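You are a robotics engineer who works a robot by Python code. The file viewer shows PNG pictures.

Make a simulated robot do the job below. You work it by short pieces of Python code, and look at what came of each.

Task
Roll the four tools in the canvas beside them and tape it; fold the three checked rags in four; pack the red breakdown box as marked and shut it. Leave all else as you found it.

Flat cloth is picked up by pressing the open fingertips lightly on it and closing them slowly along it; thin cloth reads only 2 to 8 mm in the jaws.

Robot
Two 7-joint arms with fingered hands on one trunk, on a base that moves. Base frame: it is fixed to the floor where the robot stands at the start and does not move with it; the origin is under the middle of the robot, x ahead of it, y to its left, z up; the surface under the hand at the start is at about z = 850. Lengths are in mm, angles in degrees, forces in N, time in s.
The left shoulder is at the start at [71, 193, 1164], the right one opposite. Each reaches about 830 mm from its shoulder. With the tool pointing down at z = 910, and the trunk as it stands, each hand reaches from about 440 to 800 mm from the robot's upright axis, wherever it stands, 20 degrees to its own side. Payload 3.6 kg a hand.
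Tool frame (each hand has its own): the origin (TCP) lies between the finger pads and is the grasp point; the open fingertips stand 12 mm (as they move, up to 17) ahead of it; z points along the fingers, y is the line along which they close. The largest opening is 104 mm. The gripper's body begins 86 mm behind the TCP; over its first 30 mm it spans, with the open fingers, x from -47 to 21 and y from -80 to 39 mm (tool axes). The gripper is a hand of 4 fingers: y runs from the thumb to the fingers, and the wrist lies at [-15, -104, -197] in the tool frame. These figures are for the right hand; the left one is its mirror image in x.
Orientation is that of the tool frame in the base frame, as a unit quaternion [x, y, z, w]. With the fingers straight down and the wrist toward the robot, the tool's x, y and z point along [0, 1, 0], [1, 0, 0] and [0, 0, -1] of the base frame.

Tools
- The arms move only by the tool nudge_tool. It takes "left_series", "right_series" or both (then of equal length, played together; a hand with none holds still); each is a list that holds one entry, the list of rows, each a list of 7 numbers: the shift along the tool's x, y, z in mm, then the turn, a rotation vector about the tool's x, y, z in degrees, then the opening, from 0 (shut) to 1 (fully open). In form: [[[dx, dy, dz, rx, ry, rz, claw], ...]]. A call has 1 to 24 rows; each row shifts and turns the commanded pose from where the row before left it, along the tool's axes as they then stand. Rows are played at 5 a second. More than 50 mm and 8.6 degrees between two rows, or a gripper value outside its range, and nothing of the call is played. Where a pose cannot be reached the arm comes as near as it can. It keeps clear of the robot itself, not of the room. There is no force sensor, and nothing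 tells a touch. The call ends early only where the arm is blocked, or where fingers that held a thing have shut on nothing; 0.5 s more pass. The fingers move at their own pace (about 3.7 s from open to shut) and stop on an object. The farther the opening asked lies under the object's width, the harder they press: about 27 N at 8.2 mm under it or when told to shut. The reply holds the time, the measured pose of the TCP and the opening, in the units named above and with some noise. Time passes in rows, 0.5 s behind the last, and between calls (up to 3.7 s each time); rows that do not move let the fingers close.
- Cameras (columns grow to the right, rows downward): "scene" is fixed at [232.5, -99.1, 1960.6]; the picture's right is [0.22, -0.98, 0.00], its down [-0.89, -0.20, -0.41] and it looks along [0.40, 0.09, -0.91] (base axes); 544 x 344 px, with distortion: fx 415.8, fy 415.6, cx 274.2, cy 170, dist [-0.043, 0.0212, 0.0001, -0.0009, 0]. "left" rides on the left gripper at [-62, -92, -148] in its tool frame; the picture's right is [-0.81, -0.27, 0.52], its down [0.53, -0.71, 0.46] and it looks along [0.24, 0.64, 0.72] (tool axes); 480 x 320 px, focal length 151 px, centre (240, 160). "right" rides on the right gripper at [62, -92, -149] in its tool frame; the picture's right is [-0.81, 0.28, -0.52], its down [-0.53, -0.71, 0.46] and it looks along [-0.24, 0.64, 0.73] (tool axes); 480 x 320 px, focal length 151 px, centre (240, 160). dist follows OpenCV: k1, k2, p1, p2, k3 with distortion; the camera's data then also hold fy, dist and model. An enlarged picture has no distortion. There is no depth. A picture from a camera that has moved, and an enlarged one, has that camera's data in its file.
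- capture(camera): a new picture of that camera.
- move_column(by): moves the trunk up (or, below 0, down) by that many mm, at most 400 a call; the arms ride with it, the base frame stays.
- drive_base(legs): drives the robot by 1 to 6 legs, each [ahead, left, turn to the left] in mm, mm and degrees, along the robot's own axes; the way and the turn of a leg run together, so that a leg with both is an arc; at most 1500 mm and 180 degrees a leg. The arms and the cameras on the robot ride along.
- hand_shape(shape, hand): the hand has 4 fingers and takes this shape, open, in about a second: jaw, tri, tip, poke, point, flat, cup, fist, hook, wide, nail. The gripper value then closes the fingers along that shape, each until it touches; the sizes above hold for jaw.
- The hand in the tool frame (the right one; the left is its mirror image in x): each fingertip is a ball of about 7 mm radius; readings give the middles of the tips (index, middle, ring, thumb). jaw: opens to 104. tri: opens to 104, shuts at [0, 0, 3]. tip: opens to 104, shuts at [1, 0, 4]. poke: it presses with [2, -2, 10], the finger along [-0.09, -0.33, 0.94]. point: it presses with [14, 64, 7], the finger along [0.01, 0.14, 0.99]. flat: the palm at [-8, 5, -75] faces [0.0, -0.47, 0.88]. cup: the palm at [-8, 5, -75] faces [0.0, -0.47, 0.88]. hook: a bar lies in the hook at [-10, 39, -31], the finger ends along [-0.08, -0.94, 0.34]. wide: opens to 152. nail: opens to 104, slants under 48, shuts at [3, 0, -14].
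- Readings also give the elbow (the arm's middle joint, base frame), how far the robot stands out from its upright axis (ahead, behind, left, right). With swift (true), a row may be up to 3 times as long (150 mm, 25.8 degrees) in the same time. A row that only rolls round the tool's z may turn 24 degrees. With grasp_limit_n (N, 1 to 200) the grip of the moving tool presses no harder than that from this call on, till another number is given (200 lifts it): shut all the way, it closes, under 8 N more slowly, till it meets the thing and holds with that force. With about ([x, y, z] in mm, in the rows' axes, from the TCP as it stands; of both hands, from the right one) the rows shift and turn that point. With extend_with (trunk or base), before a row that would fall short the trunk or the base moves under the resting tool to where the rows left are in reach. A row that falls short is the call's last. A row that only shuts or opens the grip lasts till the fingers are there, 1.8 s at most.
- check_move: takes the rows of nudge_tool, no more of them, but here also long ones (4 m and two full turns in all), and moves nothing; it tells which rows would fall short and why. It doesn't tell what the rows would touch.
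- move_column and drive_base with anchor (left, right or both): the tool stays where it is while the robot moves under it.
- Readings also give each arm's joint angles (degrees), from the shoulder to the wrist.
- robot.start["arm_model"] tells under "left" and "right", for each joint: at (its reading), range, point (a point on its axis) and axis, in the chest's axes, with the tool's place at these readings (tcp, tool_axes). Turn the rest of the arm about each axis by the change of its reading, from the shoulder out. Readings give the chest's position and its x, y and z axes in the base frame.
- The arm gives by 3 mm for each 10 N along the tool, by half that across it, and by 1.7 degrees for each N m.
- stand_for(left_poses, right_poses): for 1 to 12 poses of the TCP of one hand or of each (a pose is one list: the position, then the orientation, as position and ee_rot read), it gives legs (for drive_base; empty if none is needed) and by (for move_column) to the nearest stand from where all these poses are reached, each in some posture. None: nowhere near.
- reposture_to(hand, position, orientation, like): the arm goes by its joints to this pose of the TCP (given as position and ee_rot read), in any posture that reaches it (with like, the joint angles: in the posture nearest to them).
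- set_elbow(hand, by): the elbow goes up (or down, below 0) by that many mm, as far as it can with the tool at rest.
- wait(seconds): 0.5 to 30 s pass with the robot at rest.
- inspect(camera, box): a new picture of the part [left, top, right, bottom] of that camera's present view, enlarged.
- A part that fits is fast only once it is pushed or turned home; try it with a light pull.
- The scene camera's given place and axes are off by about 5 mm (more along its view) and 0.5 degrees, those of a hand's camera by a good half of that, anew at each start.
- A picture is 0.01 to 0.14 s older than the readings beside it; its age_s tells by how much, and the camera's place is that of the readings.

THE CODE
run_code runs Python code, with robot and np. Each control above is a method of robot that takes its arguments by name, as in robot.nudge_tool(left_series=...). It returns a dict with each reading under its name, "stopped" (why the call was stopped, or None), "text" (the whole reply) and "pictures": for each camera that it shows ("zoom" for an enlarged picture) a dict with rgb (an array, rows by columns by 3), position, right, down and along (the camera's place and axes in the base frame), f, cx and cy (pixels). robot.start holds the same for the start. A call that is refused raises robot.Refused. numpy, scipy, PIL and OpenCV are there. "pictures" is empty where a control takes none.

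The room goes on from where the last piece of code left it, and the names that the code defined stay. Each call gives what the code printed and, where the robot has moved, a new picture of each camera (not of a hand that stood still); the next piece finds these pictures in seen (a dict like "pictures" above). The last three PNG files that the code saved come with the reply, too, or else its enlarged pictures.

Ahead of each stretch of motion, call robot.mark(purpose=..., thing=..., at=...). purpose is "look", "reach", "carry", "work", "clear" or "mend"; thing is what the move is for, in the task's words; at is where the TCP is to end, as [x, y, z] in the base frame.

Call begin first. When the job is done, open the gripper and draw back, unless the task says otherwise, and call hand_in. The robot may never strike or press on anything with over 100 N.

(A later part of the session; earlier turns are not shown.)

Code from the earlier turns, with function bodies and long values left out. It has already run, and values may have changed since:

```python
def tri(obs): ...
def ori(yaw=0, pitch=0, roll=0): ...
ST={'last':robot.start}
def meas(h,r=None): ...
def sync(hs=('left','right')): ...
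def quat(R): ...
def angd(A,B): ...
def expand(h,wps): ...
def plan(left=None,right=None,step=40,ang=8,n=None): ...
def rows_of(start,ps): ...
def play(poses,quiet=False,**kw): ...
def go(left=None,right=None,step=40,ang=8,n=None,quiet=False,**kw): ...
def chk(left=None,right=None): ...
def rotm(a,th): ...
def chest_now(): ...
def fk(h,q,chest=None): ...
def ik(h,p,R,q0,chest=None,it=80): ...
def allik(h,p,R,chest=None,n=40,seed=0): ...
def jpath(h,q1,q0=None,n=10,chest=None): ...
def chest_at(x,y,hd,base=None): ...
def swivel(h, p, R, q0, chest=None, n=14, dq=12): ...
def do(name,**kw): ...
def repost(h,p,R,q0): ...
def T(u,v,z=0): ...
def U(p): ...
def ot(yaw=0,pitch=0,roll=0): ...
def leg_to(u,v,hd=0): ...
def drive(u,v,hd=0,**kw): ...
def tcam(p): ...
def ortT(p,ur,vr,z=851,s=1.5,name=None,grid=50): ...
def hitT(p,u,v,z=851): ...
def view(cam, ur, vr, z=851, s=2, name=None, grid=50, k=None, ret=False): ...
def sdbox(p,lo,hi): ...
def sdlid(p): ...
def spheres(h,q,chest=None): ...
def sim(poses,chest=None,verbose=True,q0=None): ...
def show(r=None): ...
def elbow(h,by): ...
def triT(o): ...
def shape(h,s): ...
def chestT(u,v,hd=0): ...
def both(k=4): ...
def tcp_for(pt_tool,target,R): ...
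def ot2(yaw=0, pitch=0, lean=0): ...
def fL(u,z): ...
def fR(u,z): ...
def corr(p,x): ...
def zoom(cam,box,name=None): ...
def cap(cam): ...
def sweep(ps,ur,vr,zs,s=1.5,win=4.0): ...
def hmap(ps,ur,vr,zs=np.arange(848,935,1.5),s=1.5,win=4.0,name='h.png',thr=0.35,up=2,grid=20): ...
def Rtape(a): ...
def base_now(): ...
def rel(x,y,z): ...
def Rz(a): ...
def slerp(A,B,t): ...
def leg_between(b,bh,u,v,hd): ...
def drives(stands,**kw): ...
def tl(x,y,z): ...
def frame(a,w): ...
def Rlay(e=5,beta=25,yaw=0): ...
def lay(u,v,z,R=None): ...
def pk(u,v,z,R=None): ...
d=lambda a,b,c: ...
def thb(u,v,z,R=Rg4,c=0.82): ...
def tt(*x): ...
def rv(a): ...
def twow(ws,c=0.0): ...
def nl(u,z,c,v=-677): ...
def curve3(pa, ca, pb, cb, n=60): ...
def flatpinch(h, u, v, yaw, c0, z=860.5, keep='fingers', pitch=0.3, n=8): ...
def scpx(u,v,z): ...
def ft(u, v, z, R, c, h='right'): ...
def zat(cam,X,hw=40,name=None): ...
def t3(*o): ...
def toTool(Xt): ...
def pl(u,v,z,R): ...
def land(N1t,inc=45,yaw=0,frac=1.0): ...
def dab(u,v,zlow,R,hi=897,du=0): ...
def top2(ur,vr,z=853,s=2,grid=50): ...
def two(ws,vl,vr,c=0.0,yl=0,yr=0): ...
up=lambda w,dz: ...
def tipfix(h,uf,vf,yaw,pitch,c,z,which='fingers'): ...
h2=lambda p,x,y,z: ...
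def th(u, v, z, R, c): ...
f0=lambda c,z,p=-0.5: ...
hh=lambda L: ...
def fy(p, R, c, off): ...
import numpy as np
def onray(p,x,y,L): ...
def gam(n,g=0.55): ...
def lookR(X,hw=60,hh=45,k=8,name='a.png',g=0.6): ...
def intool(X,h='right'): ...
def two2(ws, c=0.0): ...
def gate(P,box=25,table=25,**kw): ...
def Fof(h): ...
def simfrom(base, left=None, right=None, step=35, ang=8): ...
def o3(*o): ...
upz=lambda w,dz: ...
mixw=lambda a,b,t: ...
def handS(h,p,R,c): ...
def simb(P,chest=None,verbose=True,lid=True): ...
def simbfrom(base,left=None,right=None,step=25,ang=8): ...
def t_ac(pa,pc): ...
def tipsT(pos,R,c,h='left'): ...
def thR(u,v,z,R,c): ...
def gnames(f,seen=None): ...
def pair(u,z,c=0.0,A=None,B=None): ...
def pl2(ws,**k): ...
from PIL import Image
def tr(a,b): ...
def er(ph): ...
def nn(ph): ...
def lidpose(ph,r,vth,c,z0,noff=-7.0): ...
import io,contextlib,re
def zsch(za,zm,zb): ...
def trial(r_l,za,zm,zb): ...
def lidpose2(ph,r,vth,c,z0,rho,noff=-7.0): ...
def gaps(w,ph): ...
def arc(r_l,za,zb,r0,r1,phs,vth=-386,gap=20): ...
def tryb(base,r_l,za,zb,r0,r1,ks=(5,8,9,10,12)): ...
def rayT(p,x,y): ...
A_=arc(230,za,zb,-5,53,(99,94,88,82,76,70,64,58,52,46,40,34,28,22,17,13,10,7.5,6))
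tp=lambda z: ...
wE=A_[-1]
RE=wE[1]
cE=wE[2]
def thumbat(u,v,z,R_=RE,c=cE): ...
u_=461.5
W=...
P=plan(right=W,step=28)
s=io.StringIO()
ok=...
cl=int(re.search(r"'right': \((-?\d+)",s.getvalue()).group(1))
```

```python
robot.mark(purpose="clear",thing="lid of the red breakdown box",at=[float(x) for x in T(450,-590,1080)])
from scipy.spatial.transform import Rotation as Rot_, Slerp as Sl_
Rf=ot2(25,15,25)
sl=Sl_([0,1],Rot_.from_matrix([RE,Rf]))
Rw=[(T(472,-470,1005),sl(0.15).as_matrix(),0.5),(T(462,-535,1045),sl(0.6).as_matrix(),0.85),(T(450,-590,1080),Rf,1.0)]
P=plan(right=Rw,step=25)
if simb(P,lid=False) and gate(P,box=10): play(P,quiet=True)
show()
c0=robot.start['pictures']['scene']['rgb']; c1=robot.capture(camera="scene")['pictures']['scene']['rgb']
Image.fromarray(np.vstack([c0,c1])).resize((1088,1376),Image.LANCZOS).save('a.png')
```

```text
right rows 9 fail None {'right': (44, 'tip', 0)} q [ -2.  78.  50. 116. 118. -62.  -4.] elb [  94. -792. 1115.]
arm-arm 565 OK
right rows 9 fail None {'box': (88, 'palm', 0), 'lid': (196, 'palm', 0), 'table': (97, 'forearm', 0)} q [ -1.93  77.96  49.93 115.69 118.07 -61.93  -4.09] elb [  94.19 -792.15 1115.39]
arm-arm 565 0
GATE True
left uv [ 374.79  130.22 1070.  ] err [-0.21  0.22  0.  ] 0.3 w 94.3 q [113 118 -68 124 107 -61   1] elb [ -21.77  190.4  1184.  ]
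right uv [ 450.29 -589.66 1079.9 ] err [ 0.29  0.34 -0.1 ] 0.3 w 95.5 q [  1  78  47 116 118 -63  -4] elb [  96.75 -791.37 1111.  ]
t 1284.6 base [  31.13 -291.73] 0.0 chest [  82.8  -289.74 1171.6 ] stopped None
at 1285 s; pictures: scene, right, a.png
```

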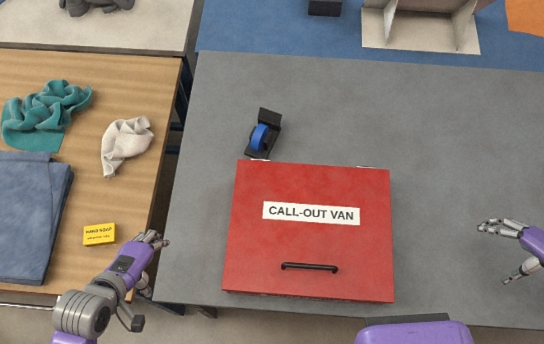

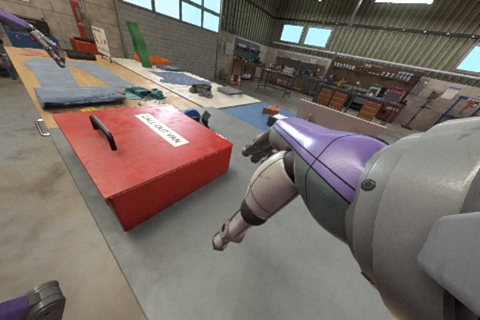

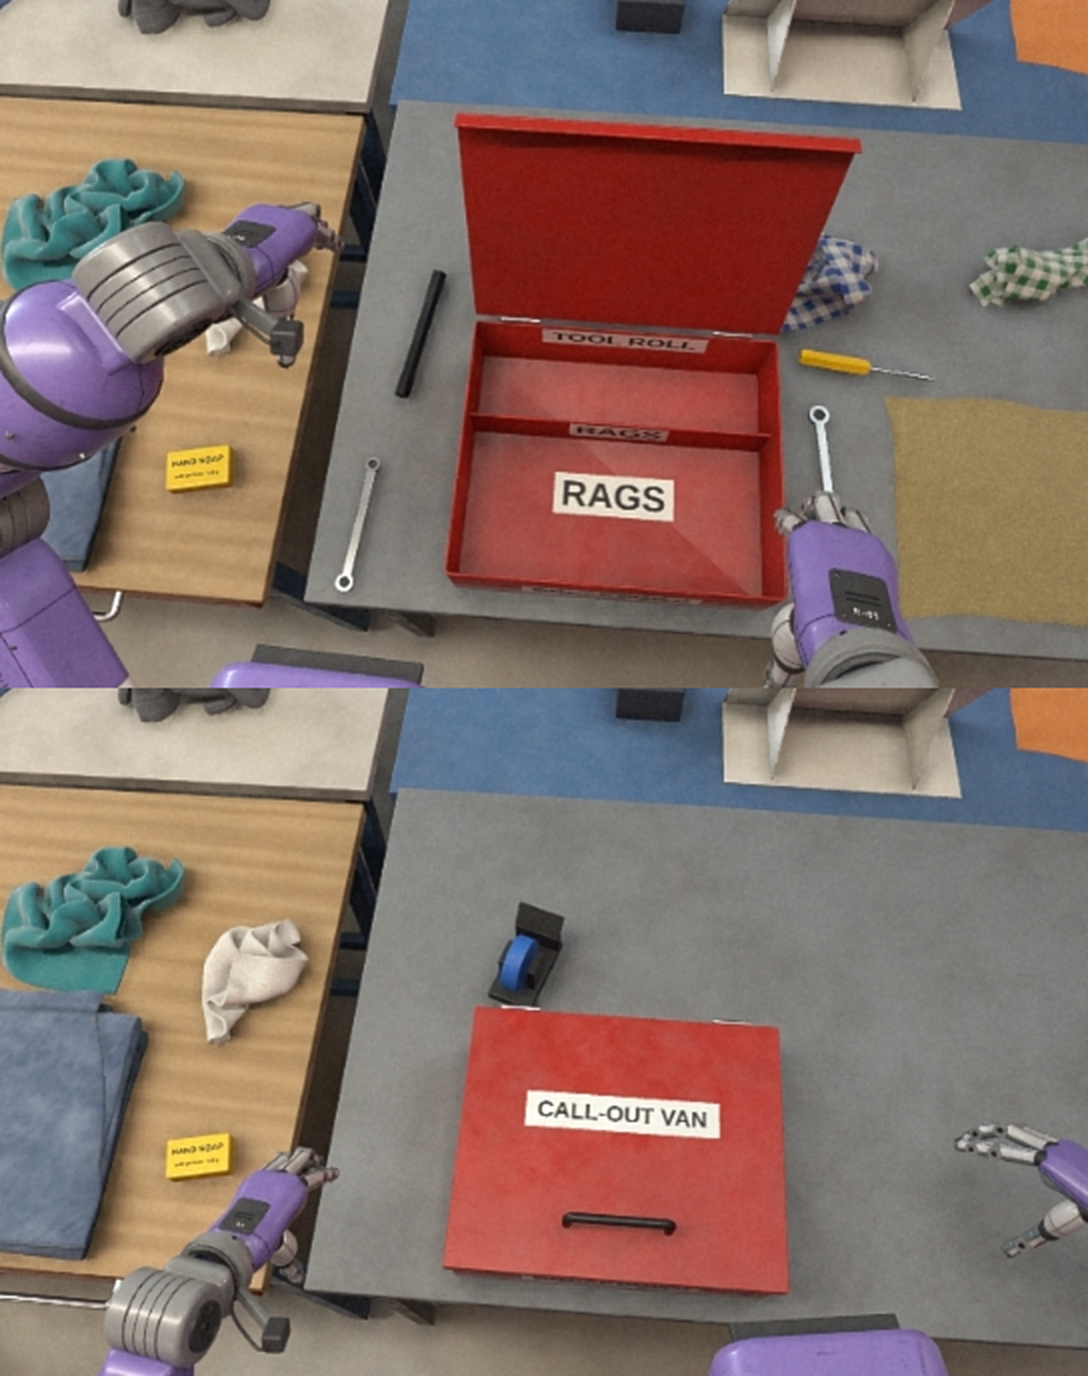

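Request:
hand_in()

```text
Handed in.
```

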